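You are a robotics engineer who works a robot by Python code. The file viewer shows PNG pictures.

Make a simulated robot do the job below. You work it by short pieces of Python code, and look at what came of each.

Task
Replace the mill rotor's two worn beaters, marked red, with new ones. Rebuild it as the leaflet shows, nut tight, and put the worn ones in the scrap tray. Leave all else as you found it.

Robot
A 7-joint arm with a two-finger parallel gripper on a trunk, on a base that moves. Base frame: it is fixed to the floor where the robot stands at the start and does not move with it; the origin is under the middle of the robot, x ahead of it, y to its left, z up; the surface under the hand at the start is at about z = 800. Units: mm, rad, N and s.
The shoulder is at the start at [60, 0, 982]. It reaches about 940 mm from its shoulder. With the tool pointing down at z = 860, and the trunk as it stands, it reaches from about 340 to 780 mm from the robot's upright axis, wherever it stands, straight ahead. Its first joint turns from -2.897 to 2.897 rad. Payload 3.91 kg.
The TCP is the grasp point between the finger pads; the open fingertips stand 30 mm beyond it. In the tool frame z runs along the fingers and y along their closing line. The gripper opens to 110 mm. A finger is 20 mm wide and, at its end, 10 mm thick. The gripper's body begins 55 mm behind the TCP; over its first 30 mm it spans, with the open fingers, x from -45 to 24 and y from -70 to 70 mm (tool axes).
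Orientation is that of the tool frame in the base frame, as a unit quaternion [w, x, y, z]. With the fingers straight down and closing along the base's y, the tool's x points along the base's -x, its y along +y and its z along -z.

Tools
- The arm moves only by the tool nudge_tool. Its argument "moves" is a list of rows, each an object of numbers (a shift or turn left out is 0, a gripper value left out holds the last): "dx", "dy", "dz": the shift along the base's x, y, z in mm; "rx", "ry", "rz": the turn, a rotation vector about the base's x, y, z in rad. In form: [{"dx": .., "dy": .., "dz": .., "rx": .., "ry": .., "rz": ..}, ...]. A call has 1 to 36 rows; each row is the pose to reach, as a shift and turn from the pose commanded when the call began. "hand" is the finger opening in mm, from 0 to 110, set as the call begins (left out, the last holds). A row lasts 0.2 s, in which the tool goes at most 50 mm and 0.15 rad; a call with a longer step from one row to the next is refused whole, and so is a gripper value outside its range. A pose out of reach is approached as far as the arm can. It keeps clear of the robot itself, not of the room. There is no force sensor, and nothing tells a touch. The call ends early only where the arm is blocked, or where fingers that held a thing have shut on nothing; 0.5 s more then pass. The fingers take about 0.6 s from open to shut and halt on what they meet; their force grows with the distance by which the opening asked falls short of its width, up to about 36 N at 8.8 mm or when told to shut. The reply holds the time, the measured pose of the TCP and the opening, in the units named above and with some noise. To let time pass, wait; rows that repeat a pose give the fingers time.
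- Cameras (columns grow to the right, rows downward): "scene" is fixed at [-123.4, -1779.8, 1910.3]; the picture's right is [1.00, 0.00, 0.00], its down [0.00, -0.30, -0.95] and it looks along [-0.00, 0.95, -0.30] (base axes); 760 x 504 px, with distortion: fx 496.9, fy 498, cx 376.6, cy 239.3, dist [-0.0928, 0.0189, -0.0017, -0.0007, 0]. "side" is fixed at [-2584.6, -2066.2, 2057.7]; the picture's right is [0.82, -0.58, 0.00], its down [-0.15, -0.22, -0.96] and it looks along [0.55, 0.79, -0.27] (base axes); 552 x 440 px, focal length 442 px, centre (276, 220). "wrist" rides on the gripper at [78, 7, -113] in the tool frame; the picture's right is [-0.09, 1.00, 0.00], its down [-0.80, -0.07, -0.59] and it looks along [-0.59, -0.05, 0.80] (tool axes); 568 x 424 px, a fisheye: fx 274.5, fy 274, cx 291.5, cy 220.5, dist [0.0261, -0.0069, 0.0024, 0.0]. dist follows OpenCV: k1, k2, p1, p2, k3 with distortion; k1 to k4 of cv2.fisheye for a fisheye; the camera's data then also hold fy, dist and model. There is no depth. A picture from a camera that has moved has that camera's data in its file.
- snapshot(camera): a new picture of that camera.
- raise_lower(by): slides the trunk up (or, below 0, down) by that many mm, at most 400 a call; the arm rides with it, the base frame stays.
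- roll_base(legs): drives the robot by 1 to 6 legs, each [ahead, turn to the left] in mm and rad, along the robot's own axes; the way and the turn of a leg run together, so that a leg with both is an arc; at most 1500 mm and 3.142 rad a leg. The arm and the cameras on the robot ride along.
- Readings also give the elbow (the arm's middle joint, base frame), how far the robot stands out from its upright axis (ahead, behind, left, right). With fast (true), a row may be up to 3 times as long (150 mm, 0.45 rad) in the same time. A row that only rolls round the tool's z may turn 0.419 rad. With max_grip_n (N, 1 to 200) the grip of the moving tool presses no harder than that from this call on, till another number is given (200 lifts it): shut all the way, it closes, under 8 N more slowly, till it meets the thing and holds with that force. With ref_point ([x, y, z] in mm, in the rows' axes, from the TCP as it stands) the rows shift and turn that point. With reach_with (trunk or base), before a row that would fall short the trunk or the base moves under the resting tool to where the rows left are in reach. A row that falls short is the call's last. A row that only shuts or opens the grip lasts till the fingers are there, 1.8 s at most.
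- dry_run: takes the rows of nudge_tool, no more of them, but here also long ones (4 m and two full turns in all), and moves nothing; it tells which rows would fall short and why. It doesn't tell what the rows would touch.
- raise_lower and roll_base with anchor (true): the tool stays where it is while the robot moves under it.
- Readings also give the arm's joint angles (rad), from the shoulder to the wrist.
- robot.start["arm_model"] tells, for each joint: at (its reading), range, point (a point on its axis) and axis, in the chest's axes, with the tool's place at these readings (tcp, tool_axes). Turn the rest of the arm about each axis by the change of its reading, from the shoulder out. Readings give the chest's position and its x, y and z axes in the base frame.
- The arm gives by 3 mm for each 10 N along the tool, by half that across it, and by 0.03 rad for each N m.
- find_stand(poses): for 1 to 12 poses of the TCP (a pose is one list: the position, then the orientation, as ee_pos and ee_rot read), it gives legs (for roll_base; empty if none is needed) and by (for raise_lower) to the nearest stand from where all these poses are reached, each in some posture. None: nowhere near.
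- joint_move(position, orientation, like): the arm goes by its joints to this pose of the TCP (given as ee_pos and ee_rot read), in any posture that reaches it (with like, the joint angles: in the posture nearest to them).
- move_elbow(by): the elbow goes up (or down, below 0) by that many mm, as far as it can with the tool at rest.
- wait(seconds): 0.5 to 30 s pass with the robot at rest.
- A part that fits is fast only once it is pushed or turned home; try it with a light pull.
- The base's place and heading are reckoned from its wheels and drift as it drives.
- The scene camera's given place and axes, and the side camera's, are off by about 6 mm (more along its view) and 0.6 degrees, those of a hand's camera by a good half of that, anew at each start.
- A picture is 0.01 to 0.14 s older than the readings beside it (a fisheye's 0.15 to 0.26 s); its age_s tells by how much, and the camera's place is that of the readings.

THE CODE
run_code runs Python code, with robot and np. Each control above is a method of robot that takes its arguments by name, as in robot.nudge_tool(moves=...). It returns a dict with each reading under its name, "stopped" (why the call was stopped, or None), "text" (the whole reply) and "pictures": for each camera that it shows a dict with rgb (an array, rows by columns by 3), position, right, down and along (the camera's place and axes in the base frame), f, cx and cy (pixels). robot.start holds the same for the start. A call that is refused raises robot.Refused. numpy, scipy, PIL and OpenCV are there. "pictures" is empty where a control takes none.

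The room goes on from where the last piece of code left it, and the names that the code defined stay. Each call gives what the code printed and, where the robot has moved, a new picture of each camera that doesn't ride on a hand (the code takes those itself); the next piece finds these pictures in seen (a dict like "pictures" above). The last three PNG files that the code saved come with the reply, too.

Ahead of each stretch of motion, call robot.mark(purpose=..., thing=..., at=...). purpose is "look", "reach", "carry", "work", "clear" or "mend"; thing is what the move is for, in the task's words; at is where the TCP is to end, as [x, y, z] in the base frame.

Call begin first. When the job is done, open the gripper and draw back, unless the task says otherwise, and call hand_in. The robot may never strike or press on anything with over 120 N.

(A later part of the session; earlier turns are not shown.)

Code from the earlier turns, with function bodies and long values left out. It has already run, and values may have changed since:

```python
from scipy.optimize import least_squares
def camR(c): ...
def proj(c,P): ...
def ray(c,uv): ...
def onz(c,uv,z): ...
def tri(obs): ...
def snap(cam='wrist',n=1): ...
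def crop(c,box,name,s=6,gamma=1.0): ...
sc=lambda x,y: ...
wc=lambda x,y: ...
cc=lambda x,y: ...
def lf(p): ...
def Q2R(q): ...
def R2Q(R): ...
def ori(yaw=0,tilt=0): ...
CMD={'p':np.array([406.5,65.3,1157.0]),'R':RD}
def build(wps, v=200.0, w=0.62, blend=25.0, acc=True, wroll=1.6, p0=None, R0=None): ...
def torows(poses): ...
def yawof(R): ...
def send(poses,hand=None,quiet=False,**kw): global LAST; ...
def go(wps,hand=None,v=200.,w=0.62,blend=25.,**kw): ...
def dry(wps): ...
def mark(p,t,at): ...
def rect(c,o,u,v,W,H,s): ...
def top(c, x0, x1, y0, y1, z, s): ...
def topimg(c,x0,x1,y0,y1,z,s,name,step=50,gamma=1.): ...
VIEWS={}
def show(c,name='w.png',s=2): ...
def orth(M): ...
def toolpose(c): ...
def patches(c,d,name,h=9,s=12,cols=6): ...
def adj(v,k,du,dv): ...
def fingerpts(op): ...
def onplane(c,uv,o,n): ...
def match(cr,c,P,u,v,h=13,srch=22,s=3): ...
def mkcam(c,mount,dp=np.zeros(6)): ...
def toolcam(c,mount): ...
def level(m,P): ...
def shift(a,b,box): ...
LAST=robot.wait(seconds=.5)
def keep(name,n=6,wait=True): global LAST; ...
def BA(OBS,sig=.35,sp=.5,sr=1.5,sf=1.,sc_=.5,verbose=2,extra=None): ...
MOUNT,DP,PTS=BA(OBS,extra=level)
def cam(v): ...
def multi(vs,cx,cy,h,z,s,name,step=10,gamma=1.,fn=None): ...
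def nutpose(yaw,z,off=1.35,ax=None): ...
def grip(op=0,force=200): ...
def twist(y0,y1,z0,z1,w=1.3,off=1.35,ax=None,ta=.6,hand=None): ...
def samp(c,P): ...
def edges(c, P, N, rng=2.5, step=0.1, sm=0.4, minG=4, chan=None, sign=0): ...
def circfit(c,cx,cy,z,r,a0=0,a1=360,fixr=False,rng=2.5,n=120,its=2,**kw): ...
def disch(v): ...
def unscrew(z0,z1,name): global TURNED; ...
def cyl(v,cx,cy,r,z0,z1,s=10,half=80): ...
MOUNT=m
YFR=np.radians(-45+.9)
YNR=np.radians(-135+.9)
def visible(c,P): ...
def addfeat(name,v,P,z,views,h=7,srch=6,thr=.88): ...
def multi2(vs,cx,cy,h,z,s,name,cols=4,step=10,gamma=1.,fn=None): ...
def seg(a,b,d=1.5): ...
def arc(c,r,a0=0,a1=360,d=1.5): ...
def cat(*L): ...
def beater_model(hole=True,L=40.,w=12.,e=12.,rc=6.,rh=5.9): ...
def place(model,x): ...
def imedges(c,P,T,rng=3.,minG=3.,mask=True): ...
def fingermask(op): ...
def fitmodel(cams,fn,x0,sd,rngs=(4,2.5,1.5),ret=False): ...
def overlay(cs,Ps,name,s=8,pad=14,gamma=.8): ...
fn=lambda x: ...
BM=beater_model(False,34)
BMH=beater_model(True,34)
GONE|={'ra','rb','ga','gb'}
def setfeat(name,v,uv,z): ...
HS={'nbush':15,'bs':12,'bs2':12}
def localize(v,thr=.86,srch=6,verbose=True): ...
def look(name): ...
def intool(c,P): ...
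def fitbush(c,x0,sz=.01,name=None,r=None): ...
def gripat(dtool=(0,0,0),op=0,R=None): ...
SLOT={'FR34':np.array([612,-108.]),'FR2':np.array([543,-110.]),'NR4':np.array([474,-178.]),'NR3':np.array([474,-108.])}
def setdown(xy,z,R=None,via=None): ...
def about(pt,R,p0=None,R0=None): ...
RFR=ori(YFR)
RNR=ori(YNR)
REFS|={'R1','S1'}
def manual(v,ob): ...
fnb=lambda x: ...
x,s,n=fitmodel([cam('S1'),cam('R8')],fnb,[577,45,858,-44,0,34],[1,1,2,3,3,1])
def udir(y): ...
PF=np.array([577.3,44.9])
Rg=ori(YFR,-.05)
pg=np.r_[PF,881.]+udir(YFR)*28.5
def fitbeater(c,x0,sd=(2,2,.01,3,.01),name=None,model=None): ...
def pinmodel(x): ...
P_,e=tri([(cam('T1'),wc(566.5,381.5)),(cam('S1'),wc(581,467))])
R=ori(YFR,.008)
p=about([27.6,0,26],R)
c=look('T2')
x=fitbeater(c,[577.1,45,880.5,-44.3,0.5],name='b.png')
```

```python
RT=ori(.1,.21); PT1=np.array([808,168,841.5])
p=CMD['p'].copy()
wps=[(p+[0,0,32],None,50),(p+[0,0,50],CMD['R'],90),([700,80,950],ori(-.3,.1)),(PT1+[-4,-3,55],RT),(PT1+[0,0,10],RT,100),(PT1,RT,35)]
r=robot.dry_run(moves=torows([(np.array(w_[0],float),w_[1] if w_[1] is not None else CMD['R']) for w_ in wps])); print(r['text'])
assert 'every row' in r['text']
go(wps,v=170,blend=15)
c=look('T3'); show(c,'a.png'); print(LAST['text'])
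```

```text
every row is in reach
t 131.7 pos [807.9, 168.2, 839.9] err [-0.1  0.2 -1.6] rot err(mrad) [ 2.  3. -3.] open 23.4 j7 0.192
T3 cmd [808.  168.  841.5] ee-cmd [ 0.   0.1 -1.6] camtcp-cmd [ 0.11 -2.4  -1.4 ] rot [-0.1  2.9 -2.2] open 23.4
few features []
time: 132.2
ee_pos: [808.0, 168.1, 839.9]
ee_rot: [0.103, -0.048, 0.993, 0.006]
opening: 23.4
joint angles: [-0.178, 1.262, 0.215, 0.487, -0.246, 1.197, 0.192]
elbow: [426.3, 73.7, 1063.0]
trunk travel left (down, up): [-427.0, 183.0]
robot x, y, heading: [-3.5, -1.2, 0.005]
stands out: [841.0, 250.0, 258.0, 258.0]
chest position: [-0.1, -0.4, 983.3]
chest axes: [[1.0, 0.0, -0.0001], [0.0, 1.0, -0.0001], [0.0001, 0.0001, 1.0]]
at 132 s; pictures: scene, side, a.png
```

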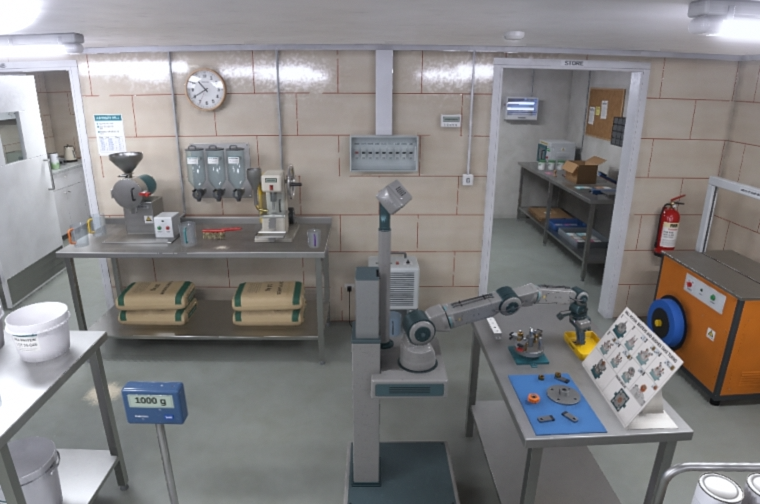

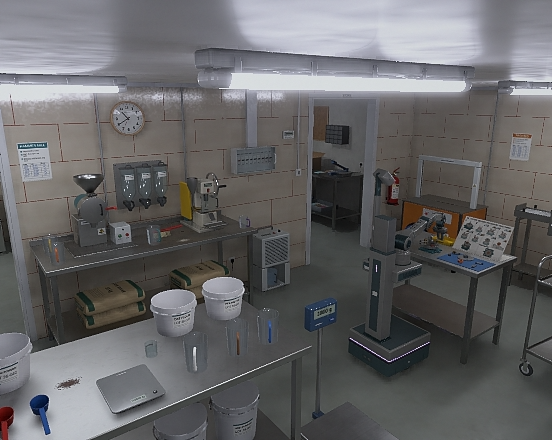

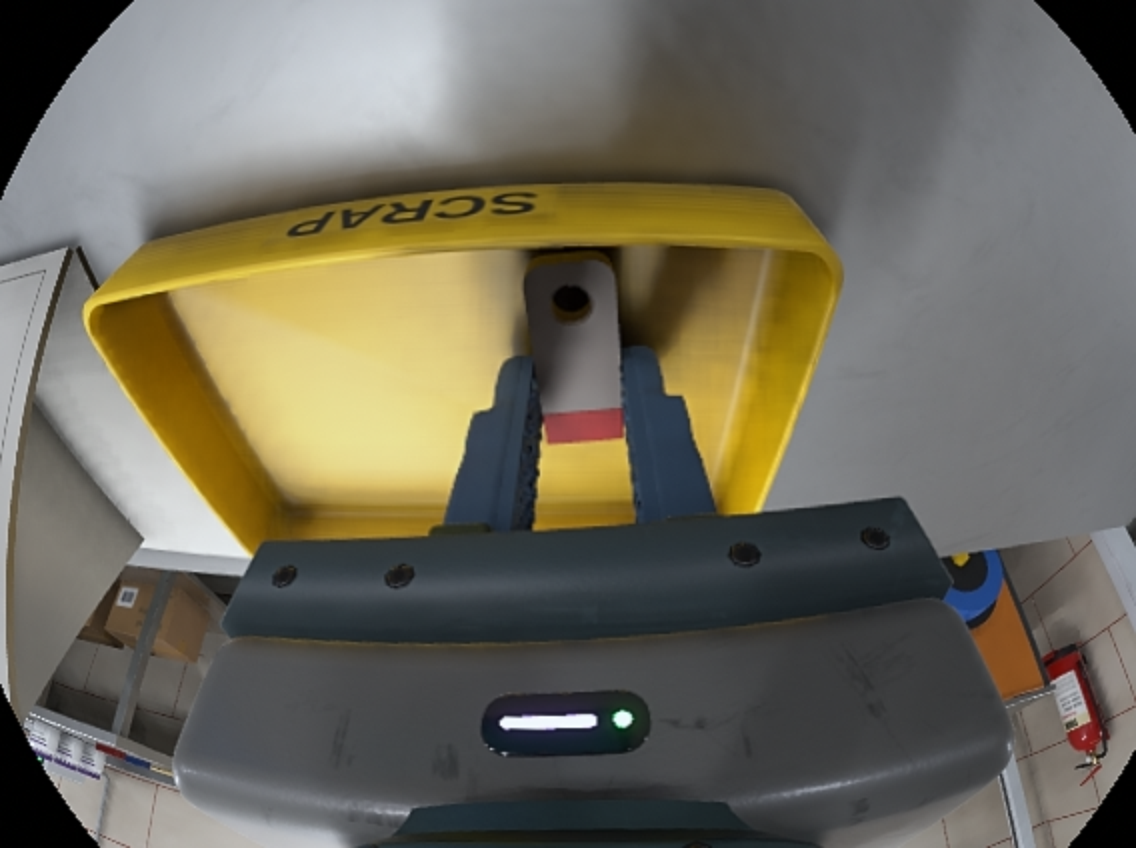

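```python
mark('clear','worn beater of the far right pin',PT1+[-10,-3,55])
grip(38)
PN=np.array([511.3,43.3])
Rg=ori(YNR,-.09); pg=np.r_[PN,918.2]+udir(YNR)*22.5
mark('reach','top beater of the near right pin',pg)
go([(PT1+[-8,-2,50],RT,120),([690,120,985],ori(-.7,0)),([540,50,992],ori(-1.9,-.05)),(pg+[0,0,45],Rg)],v=190,w=.68,blend=22)
c=look('U1'); show(c,'b.png')
x=fitbeater([cam(v) for v in ('O','Q','S1','U1')],[511.3,43.3,896,226,5.5],(2,2,2,3,3),name='a.png')
```

```text
t 132.5 pos [808.2, 168.1, 839.9] err [ 0.2  0.1 -1.6] rot err(mrad) [ 2.  3. -3.] open 38.6 j7 0.19
t 137.4 pos [495.8, 27.5, 961.1] err [ 0.16  0.36 -2.1 ] rot err(mrad) [ 1. -1. -1.] open 38.6 j7 2.272
U1 cmd [495.64  27.14 963.2 ] ee-cmd [ 0.36  0.56 -1.8 ] camtcp-cmd [ 1.11  0.62 -0.61] rot [ 1.2 -1.6  2.5] open 38.6
 loc U1 dp [ 0.43  0.05 -0.11 -0.71  0.73  0.22] vis-cmd [ 1.12  0.66 -1.3 ] rot [ 0.5 -0.4  1.9] {'Lfin': 0.1, 'm1': 0.1, 'm2': 0.1, 'r1': 0.3, 'r2': 0.2, 'rs': 0.2, 'na': 1.1, 'nb': 1.1}
 beater [511.28  43.28 896.03 225.92   6.27] (360, 369) hole in tool [15.17 -0.3  67.52] yaw in tool deg -0.08
at 138 s; pictures: scene, side, b.png, a.png
```

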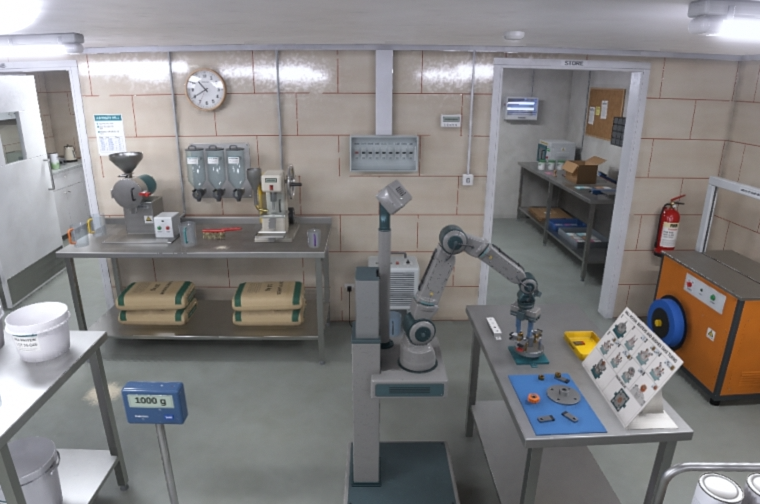

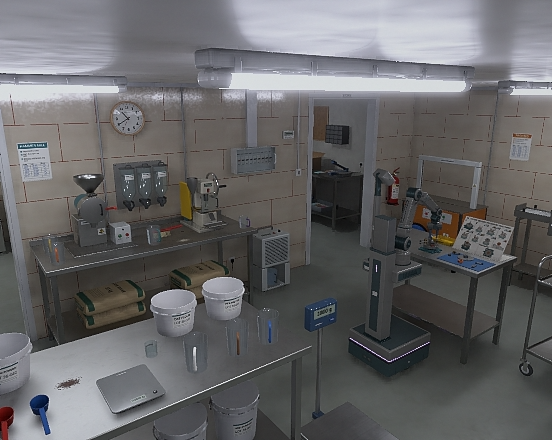

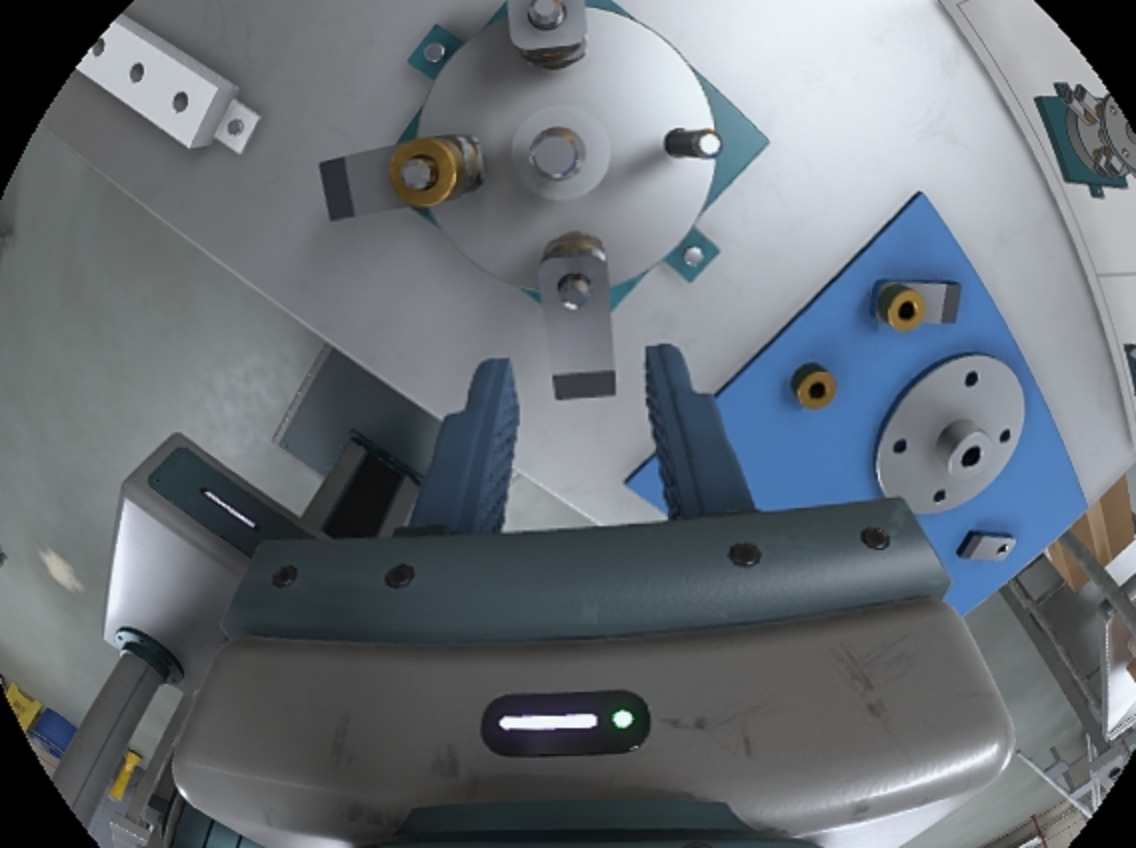

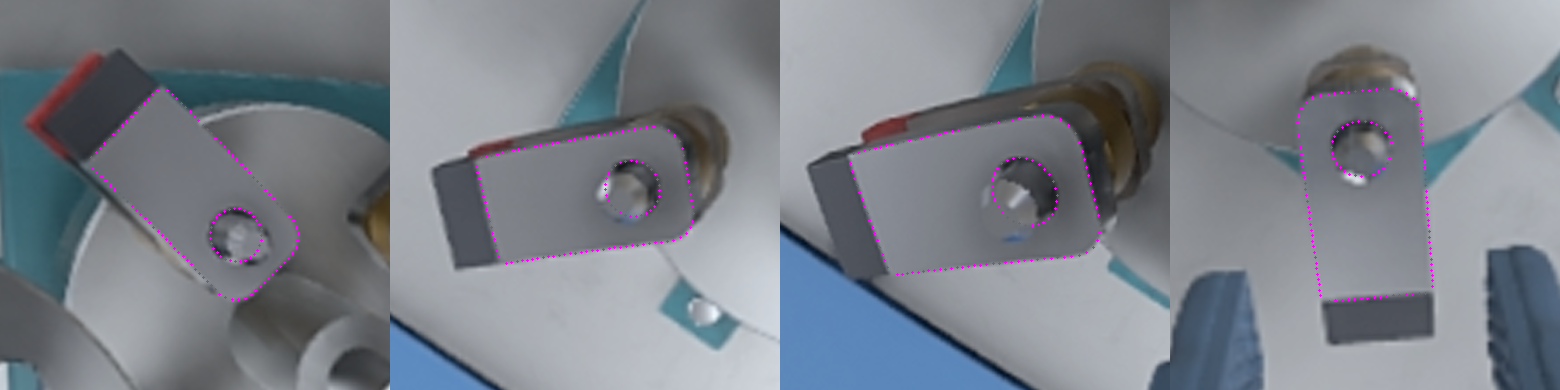

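```python
setfeat('ubs','U1',wc(435.5,51),805.4); setfeat('ubs2','U1',wc(693.5,255),805.4); setfeat('ubush','U1',wc(423,172),895.3); setfeat('upc','U1',wc(770,142),812)
setfeat('una','U1',wc(319,161),876.7); setfeat('unb','U1',wc(331,221),876.7)
HS.update(ubs=12,ubs2=12,ubush=15); REFS|={'U1'}; GONE|={'na','nb'}
Rg=ori(YNR,-.105); pg=np.r_[PN,918.2]+udir(YNR)*23+[-.5,-.3,0]
go([(pg+[0,0,18],Rg,110),(pg,Rg,60)])
c=look('U2'); x=fitbeater(c,[511.3,43.3,896,226,6.3],name='a.png')
```

```text
ubs [543.45 160.03 805.4 ]
ubs2 [546.19  -4.55 805.4 ]
ubush [510.79 109.85 895.3 ]
upc [614.34   9.91 812.  ]
una [486.39 151.05 876.7 ]
unb [469.44 133.34 876.7 ]
t 139.1 pos [495.9, 26.4, 918.1] err [ 1.11 -0.08 -0.1 ] rot err(mrad) [-0.  3.  4.] open 38.6 j7 2.224
U2 cmd [494.79  26.48 918.2 ] ee-cmd [ 1.11 -0.08  0.1 ] camtcp-cmd [0.25 0.18 0.12] rot [-1.1  0.9  1.1] open 38.6
 loc U2 dp [ 0.47  0.47 -0.09  0.41 -0.02  1.38] vis-cmd [1.12 0.49 0.04] rot [-1.1  1.4  2.7] {'m2': 0.3, 'r1': 0.3, 'rs': 0.2, 'ubs2': 0.8, 'upc': 0.2, 'una': 0.2, 'unb': 0.1}
 beater [511.27  43.45 896.   225.68   6.3 ] (88, 91) hole in tool [20.12 -0.37 24.44] yaw in tool deg -0.37
at 140 s; pictures: scene, side, a.png
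```

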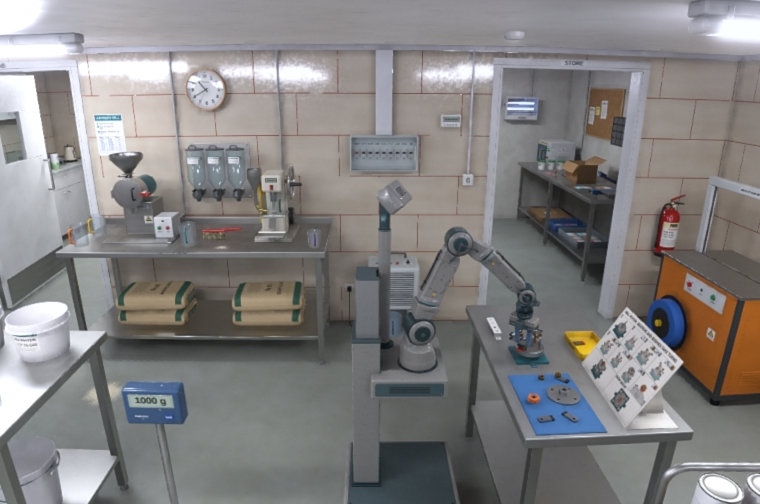

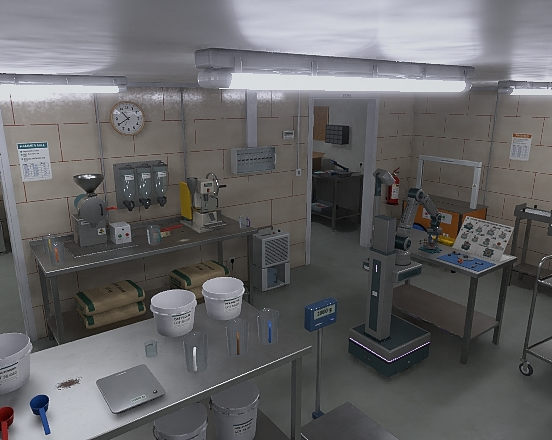

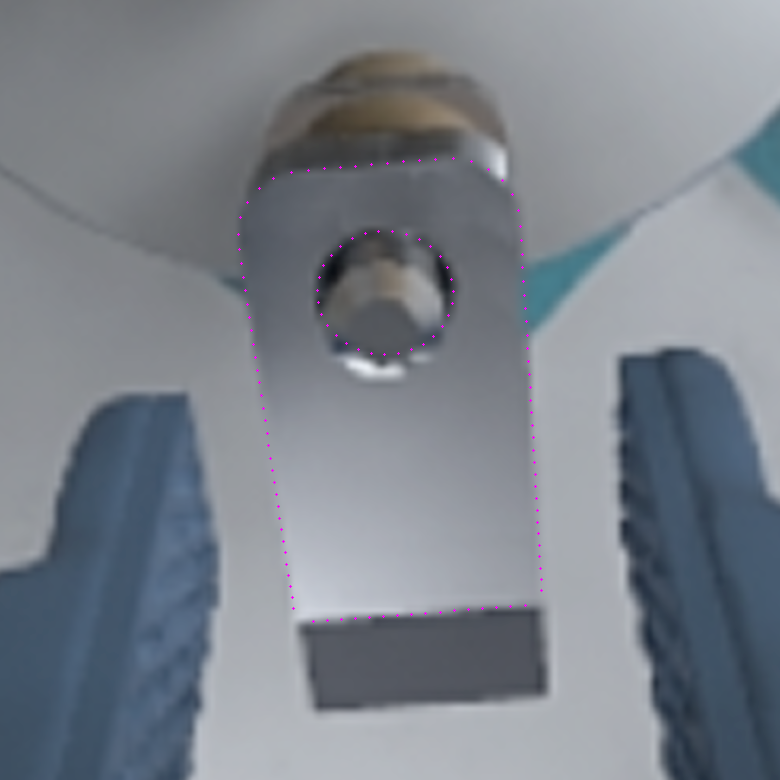

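```python
gripat((0,-.4,.8))
assert 22<LAST['opening']<25.5
mark('carry','top beater of the near right pin',[*SLOT['NR4'],836.3])
p=about([20.1,0,28],RNR)
go([(p+[0,0,3],RNR,20),(p+[0,0,22],RNR,45),(p+[0,0,34],RNR,80)],w=.2,blend=3)
c=look('U3'); crop(c,(230,90,350,240),'a.png',6)
```

```text
t 140.2 pos [494.6, 27.7, 918.0] err [0.03 0.88 0.6 ] rot err(mrad) [-2.  2.  2.] open 23.3 j7 2.224
t 142.1 pos [497.5, 29.0, 952.1] err [ 0.97  0.15 -1.57] rot err(mrad) [1. 3. 0.] open 23.3 j7 2.34
U3 cmd [496.53  28.85 953.67] ee-cmd [ 0.87  0.25 -1.87] camtcp-cmd [ 0.94 -1.19 -0.15] rot [-0.5  1.5  1.6] open 23.3
 loc U3 dp [-0.07  0.16  0.47  0.34 -0.76 -0.43] vis-cmd [ 0.78 -0.24 -0.54] rot [0.6 1.3 0.4] {'Lfin': 0.8, 'm2': 0.1, 'r1': 0.3, 'rs': 0.1, 'ubs2': 0.9, 'upc': 0.1, 'una': 0.1, 'unb': 0.2}
at 143 s; pictures: scene, side, a.png
```

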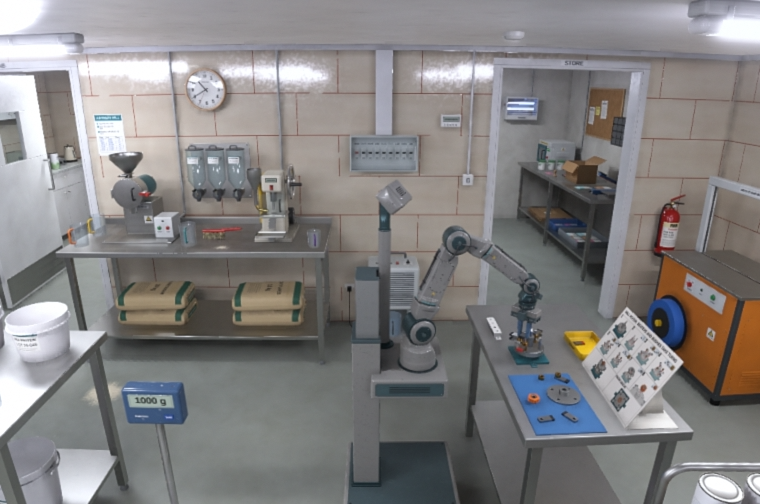

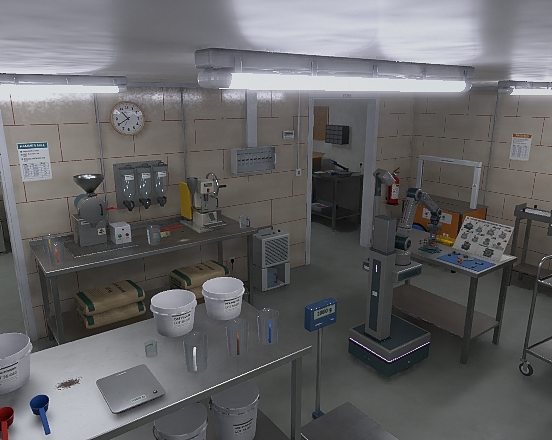

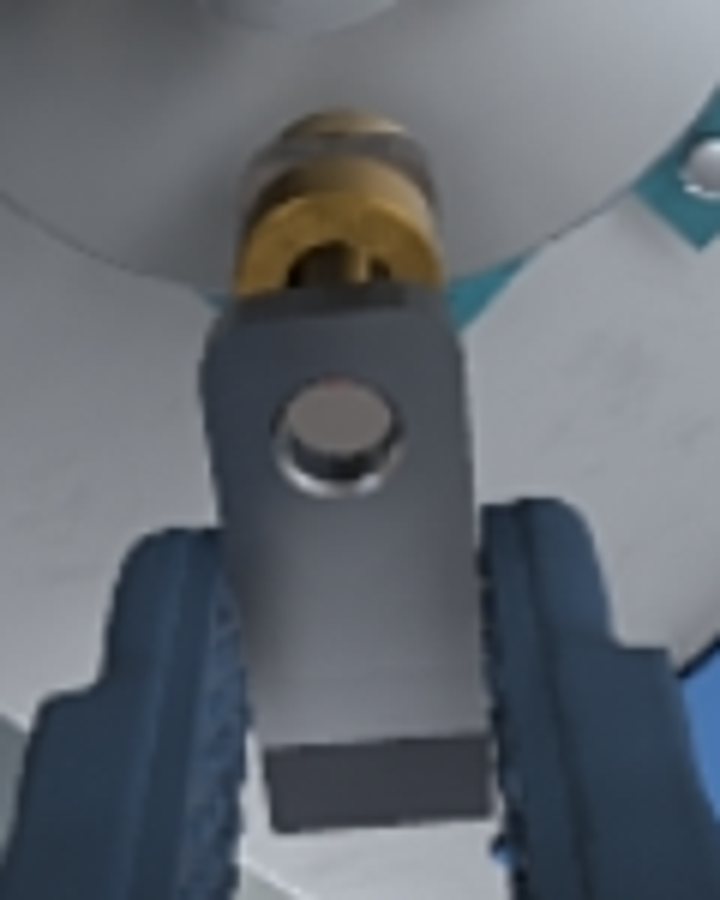

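```python
setdown(SLOT['NR4'],836.2,via=np.array([484,-85,950.]))
c=look('U4'); 
assert c['tp'][2]-836.2<3
mark('clear','top beater of the near right pin',[*SLOT['NR4'],865])
grip(38)
c=look('U5'); show(c,'a.png')
mark('reach','upper bush of the near right pin',[*PN,908.5])
p=CMD['p']
go([(p+[0,0,25],None,110),([495,-55,945],None),([*PN,952],None),([*PN,925],None,110),([PN[0]-.3,PN[1],908.5],None,60)],v=170,blend=20)
c=look('V1'); show(c,'b.png'); x=fitbush(c,[*PN,886.5],name='c.png')
```

```text
t 145.1 pos [474.1, -177.4, 837.4] err [0.1 0.6 1.2] rot err(mrad) [0. 4. 0.] open 23.3 j7 1.763
U4 cmd [ 474.  -178.   836.2] ee-cmd [0.2 0.6 1.2] camtcp-cmd [ 0.8  -0.3   0.95] rot [ 0.6  3.  -0.2] open 23.3
few features ['b2']
t 146.2 pos [473.8, -177.8, 836.8] err [-0.2  0.2  0.6] rot err(mrad) [-3.  1.  0.] open 38.5 j7 1.765
U5 cmd [ 474.  -178.   836.2] ee-cmd [-0.2  0.2  0.6] camtcp-cmd [ 0.5  -0.07 -0.08] rot [-0.4  0.  -0.9] open 38.5
few features ['b2']
t 149.6 pos [511.9, 43.8, 908.2] err [ 0.9  0.5 -0.3] rot err(mrad) [-2.  4.  0.] open 38.5 j7 2.349
V1 cmd [511.   43.3 908.5] ee-cmd [0.9 0.4 0. ] camtcp-cmd [ 1.11  0.14 -0.19] rot [-2.1  1.7 -1.1] open 38.5
 loc V1 dp [ 0.16  0.62  0.42  1.23 -0.03  0.18] vis-cmd [1.2  0.86 0.32] rot [-1.1  1.4 -0.3] {'bs': 0.8, 'm2': 0.1, 'r1': 0.2, 'rs': 0.2, 'ubs': 1.1, 'upc': 0.1, 'una': 0.4, 'unb': 0.9}
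 bush [510.85  42.65 886.5   11.68] (42, 70) in tool [-1.98  0.09 22.32]
at 150 s; pictures: scene, side, a.png, b.png, c.png
```

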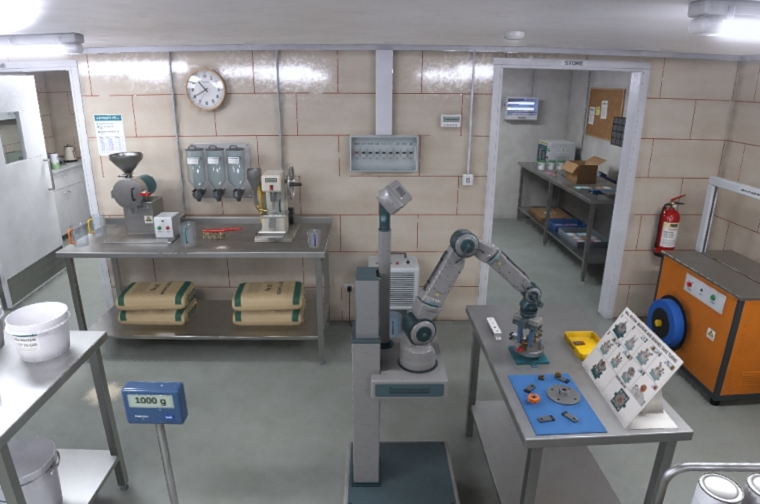

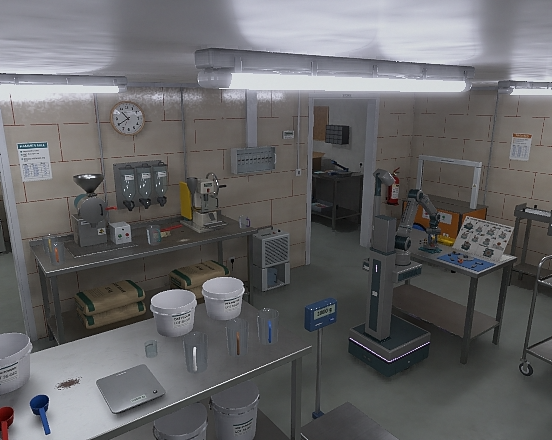

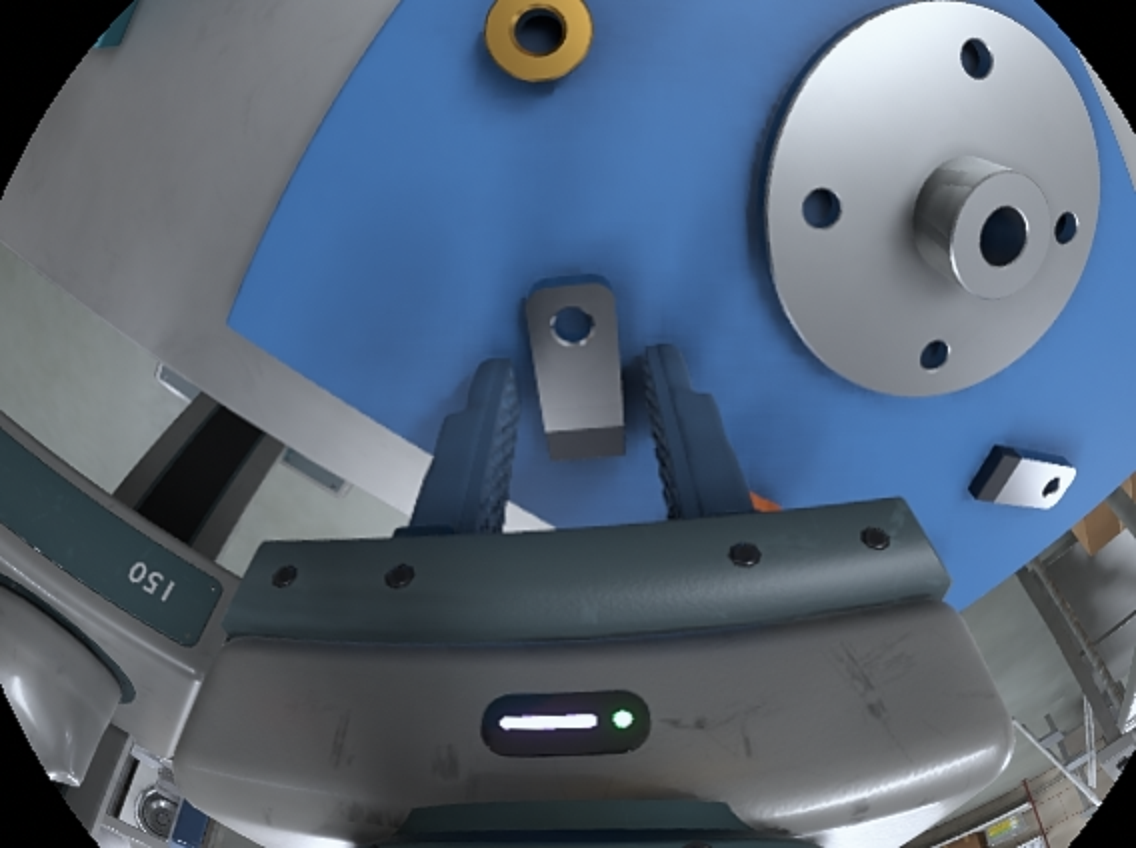

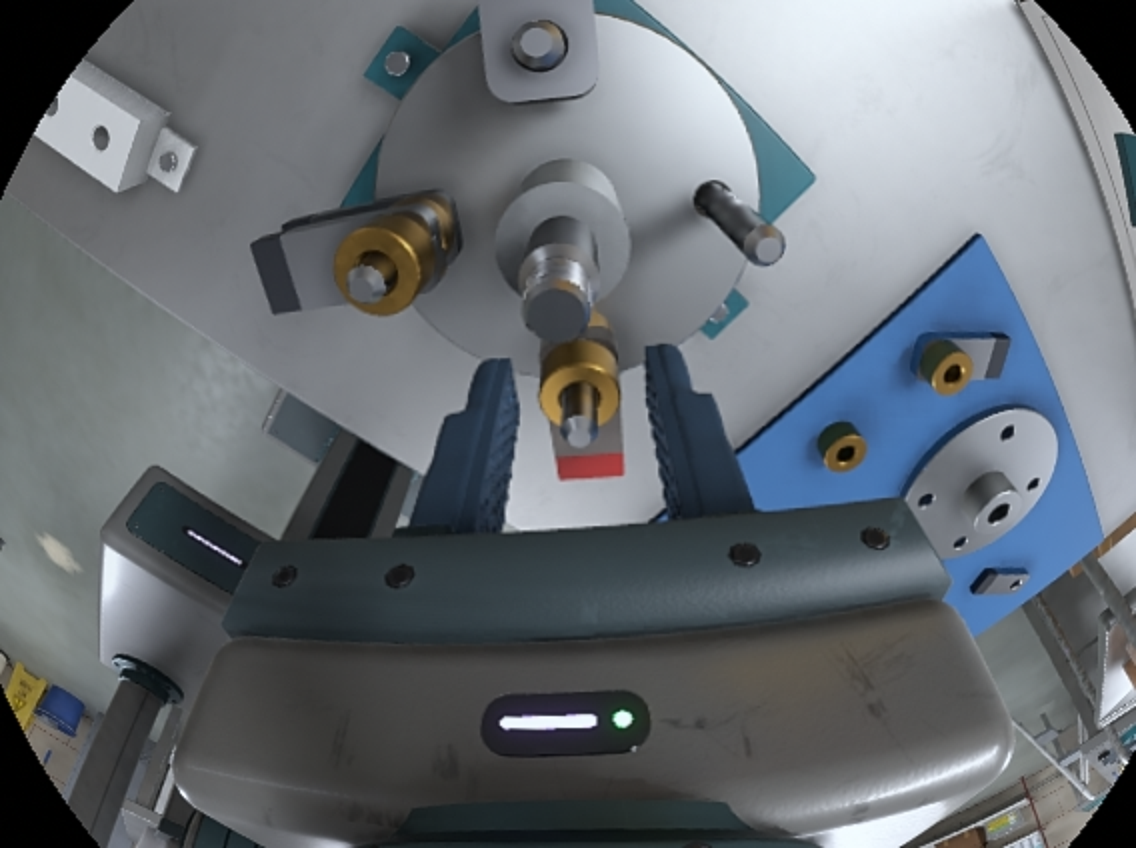

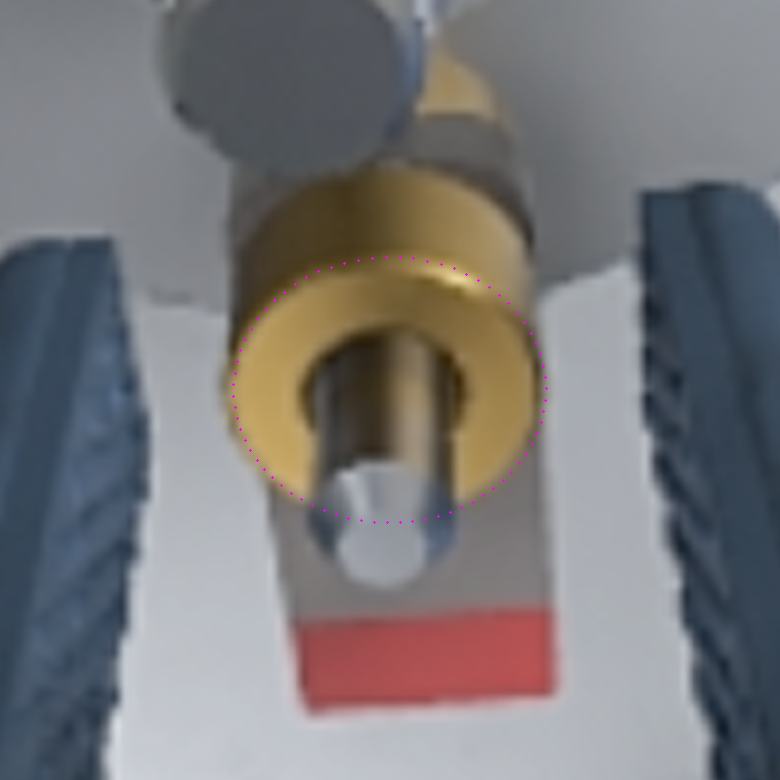

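```python
REFS|={'V1'}
gripat((-1,-.4,.7))
assert 22<LAST['opening']<23.2
mark('carry','upper bush of the near right pin',[*SLOT['NR3'],839.5])
R=ori(YNR,.03); p=about([0,0,28],R)
go([(p+[0,0,4],R,20),(p+[0,0,32],R,50),(p+[0,0,45],R,80)],w=.2,blend=3)
c=look('V2'); crop(c,(230,110,350,260),'a.png',6)
```

```text
t 150.7 pos [511.4, 44.6, 907.5] err [ 1.38  1.74 -0.3 ] rot err(mrad) [-3.  1.  0.] open 22.7 j7 2.349
t 152.5 pos [510.7, 42.0, 953.1] err [ 0.1  -1.46  0.31] rot err(mrad) [ 5. -2.  3.] open 22.7 j7 2.377
V2 cmd [510.6   43.46 952.79] ee-cmd [ 0.1  -1.56  0.11] camtcp-cmd [-0.02 -0.17  0.92] rot [ 2.7 -2.3 -1.6] open 22.7
 loc V2 dp [ 0.6   0.21 -0.34 -0.11  0.19  1.38] vis-cmd [ 0.65 -0.62  0.15] rot [ 3.6 -1.9  0.6] {'Lfin': 0.6, 'bs': 0.6, 'm2': 0.1, 'r1': 0.1, 'r2': 0.0, 'rs': 0.1, 'bs2': 0.4, 'ubs': 1.3, 'upc': 0.1, 'una': 0.3, 'unb': 0.4}
at 153 s; pictures: scene, side, a.png
```

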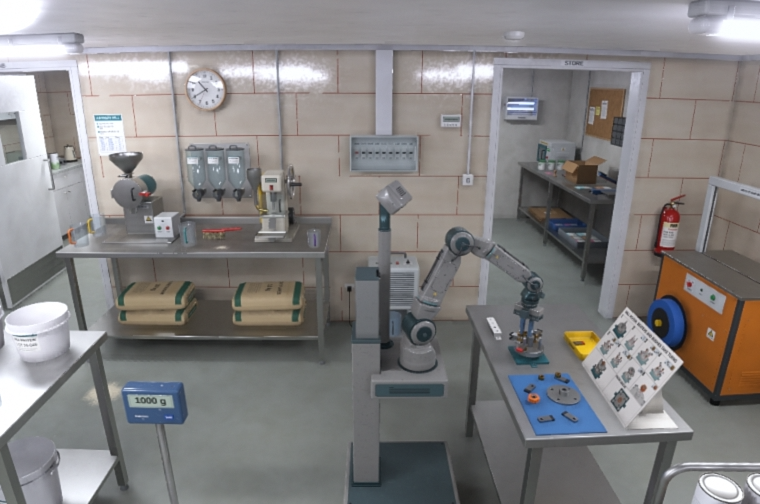

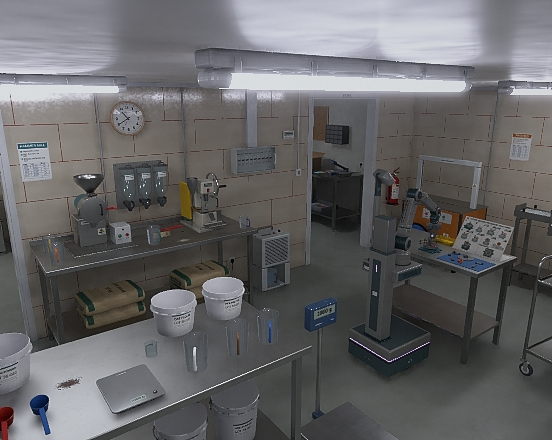

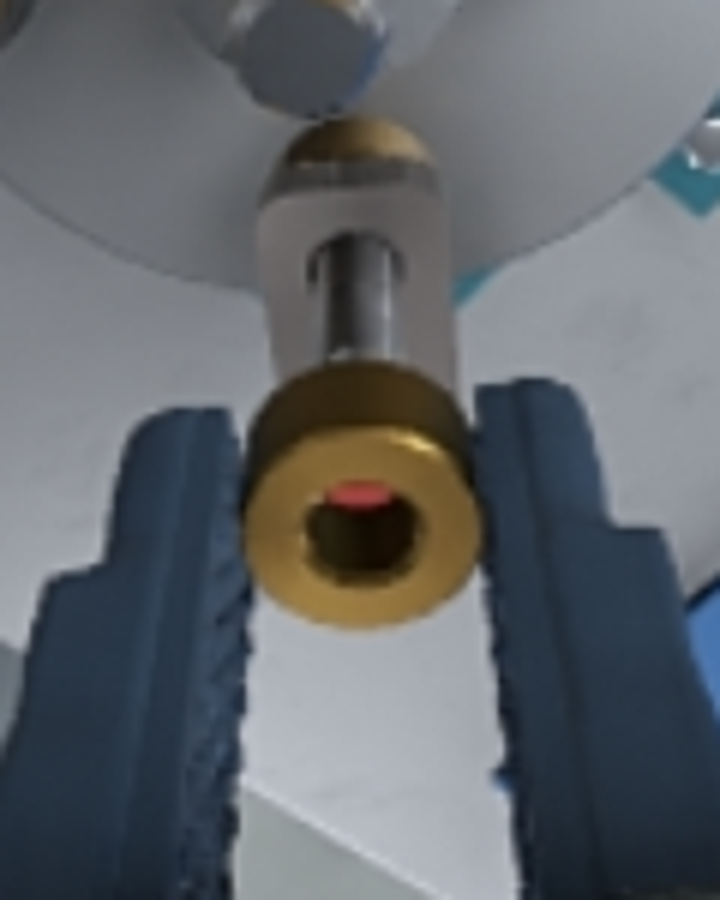

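```python
SLOT['NR3']=np.array([468,-105.])
mark('carry','upper bush of the near right pin',[*SLOT['NR3'],839.5])
setdown(SLOT['NR3'],839.5,via=np.array([485,-55,950.]))
c=look('V3'); show(c,'a.png')
assert c['tp'][2]-839.5<3
mark('clear','upper bush of the near right pin',[*SLOT['NR3'],868])
grip(38)
Rg=ori(YNR,-.105); pg=np.r_[PN,895.2]+udir(YNR)*23+[-.6,0,0]
mark('reach','worn beater of the near right pin',pg)
p=CMD['p']
go([(p+[0,0,28],None,110),([480,-60,930],ori(YNR,-.04)),(pg+[-3,-3,48],Rg),(pg+[0,0,18],Rg,110),(pg,Rg,60)],v=170,blend=20)
c=look('W1'); show(c,'b.png'); x=fitbeater(c,[511.3,43.3,874,226,6.3],name='c.png')
```

```text
t 155.4 pos [467.7, -105.8, 839.2] err [-0.3 -0.8 -0.3] rot err(mrad) [-1. -2.  0.] open 22.7 j7 1.974
V3 cmd [ 468.  -105.   839.5] ee-cmd [-0.3 -0.7 -0.3] camtcp-cmd [-0.69 -0.87 -0.39] rot [-4.7 -2.3  0.8] open 22.7
few features ['m1']
t 156.5 pos [467.7, -105.9, 839.7] err [-0.3 -0.9  0.2] rot err(mrad) [-4. -1.  0.] open 37.5 j7 1.976
t 159.1 pos [495.5, 27.0, 893.1] err [ 0.81  0.22 -2.1 ] rot err(mrad) [-0. -2. -1.] open 37.5 j7 2.196
W1 cmd [494.69  26.78 895.2 ] ee-cmd [ 0.61  0.12 -1.9 ] camtcp-cmd [ 0.55  0.92 -1.05] rot [ 0.1 -1.4 -3.1] open 37.5
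 loc W1 dp [ 0.2  -0.41  0.65  0.88  0.8   0.82] vis-cmd [ 0.81  0.07 -0.83] rot [ 0.8 -0.7 -1.3] {'m2': 0.4, 'r1': 0.4, 'rs': 0.2, 'upc': 0.3, 'una': 0.2, 'unb': 0.2}
 beater [511.38  43.53 874.   225.83   6.3 ] (87, 90) hole in tool [20.74 -0.23 22.7 ] yaw in tool deg 0.0
at 160 s; pictures: scene, side, a.png, b.png, c.png
```

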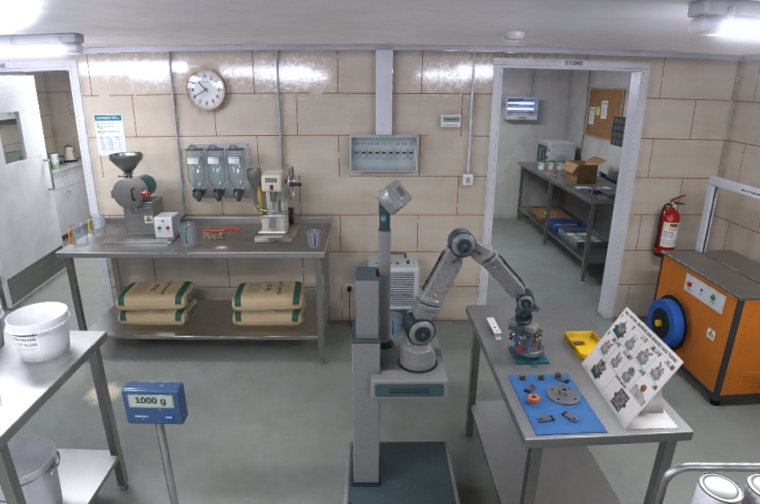

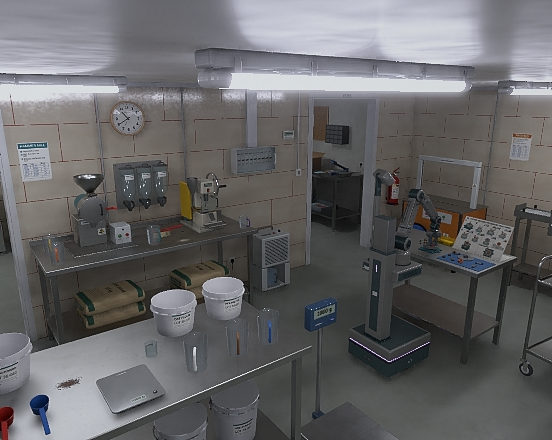

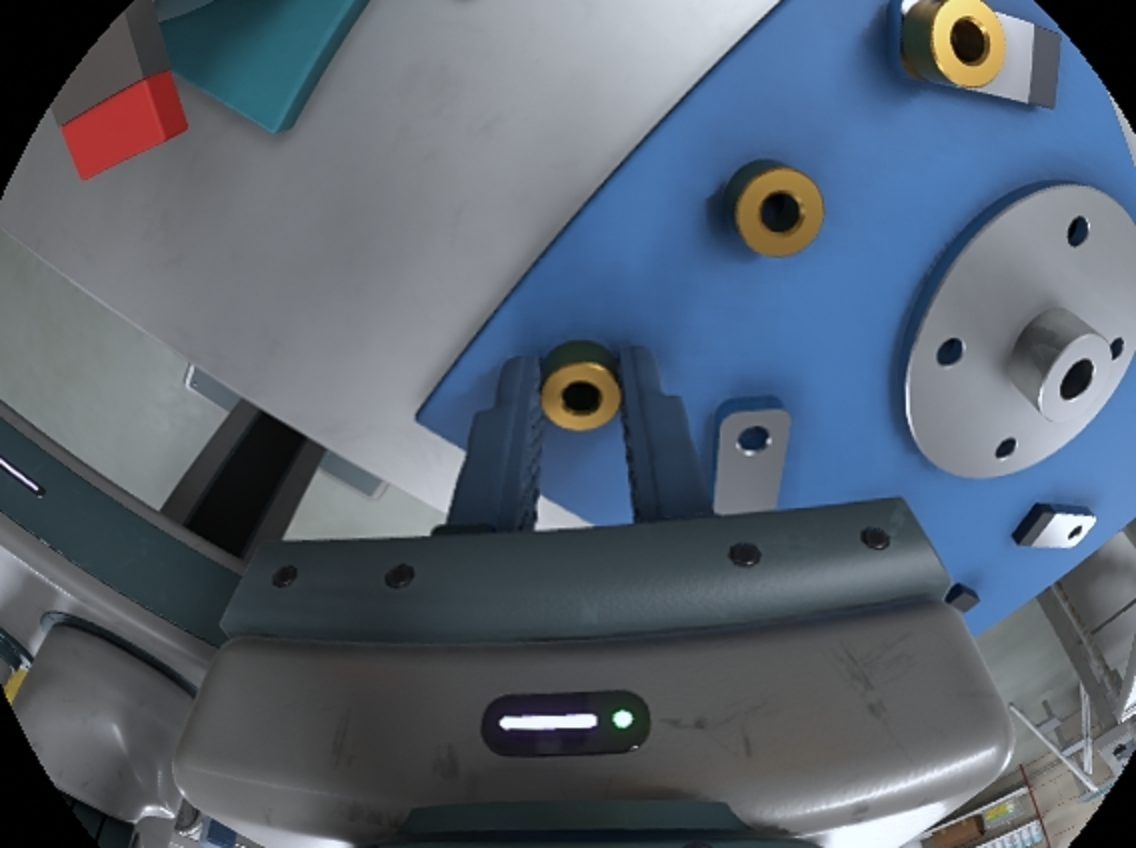

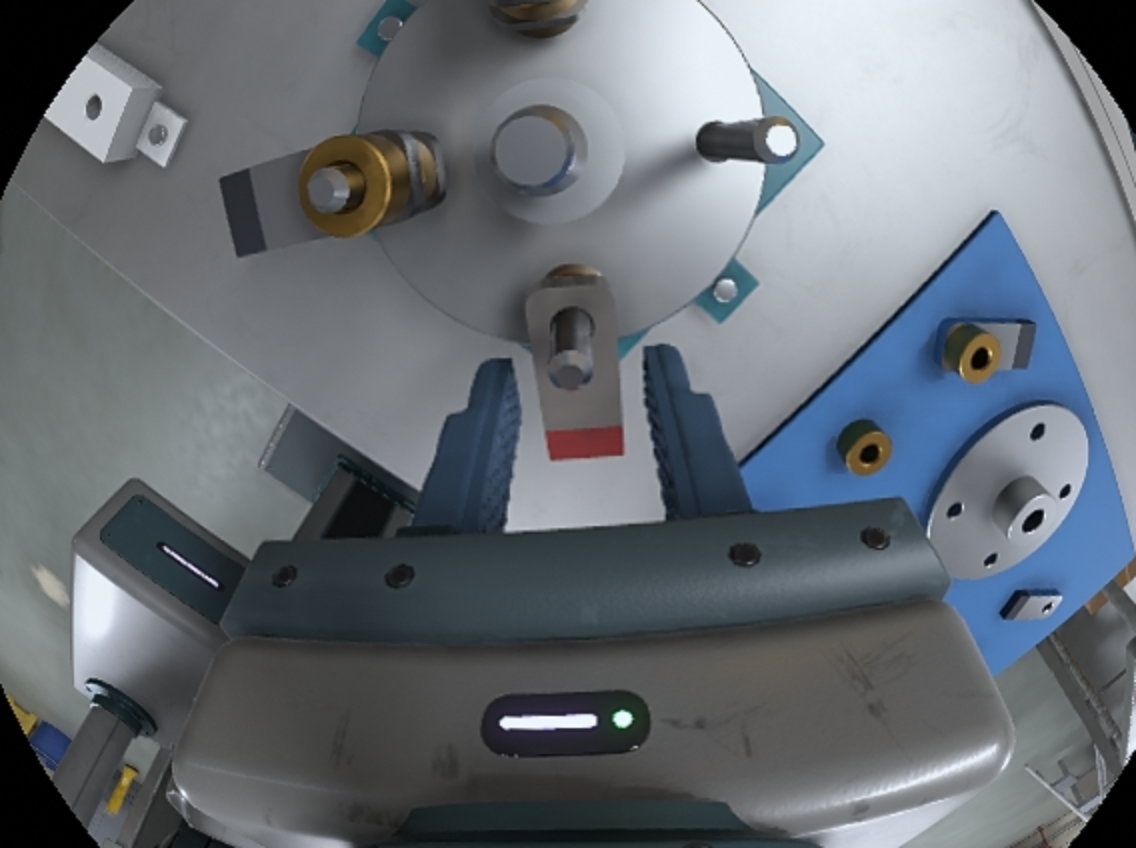

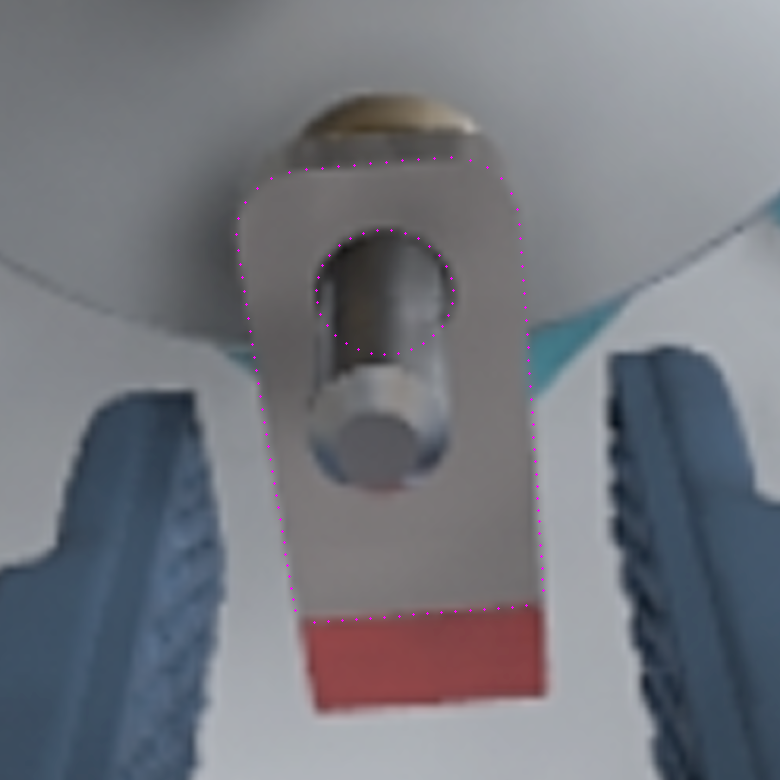

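```python
REFS|={'W1'}
gripat((0,-.2,0))
assert 22<LAST['opening']<24
PT2=np.array([806,117,840.5]); RT2=ori(0,.19)
mark('carry','worn beater of the near right pin',PT2)
p=about([20.7,0,26.7],RNR)
go([(p+[0,0,3],RNR,20),(p+[0,0,42],RNR,50),(p+[0,0,62],RNR,80)],w=.2,blend=3)
c=look('W2'); crop(c,(230,90,350,240),'a.png',6)
```

```text
t 160.1 pos [495.4, 26.9, 893.2] err [ 0.85 -0.02 -2.  ] rot err(mrad) [-0. -2. -1.] open 23.4 j7 2.196
t 162.5 pos [496.1, 28.7, 957.9] err [-0.32 -0.15 -1.62] rot err(mrad) [ 4. -0. -2.] open 23.4 j7 2.334
W2 cmd [496.42  28.85 959.52] ee-cmd [-0.22 -0.15 -1.72] camtcp-cmd [ 1.3  -0.5  -0.89] rot [ 3.5  0.  -0.7] open 23.4
 loc W2 dp [-0.02  0.08  0.23 -0.23 -0.36 -0.26] vis-cmd [ 0.54 -0.23 -1.09] rot [ 3.8 -0.5 -0.6] {'Lfin': 0.3, 'm2': 0.2, 'r1': 0.3, 'r2': 0.2, 'rs': 0.0, 'ubs2': 0.7, 'upc': 0.1, 'una': 0.2, 'unb': 0.2}
at 163 s; pictures: scene, side, a.png
```

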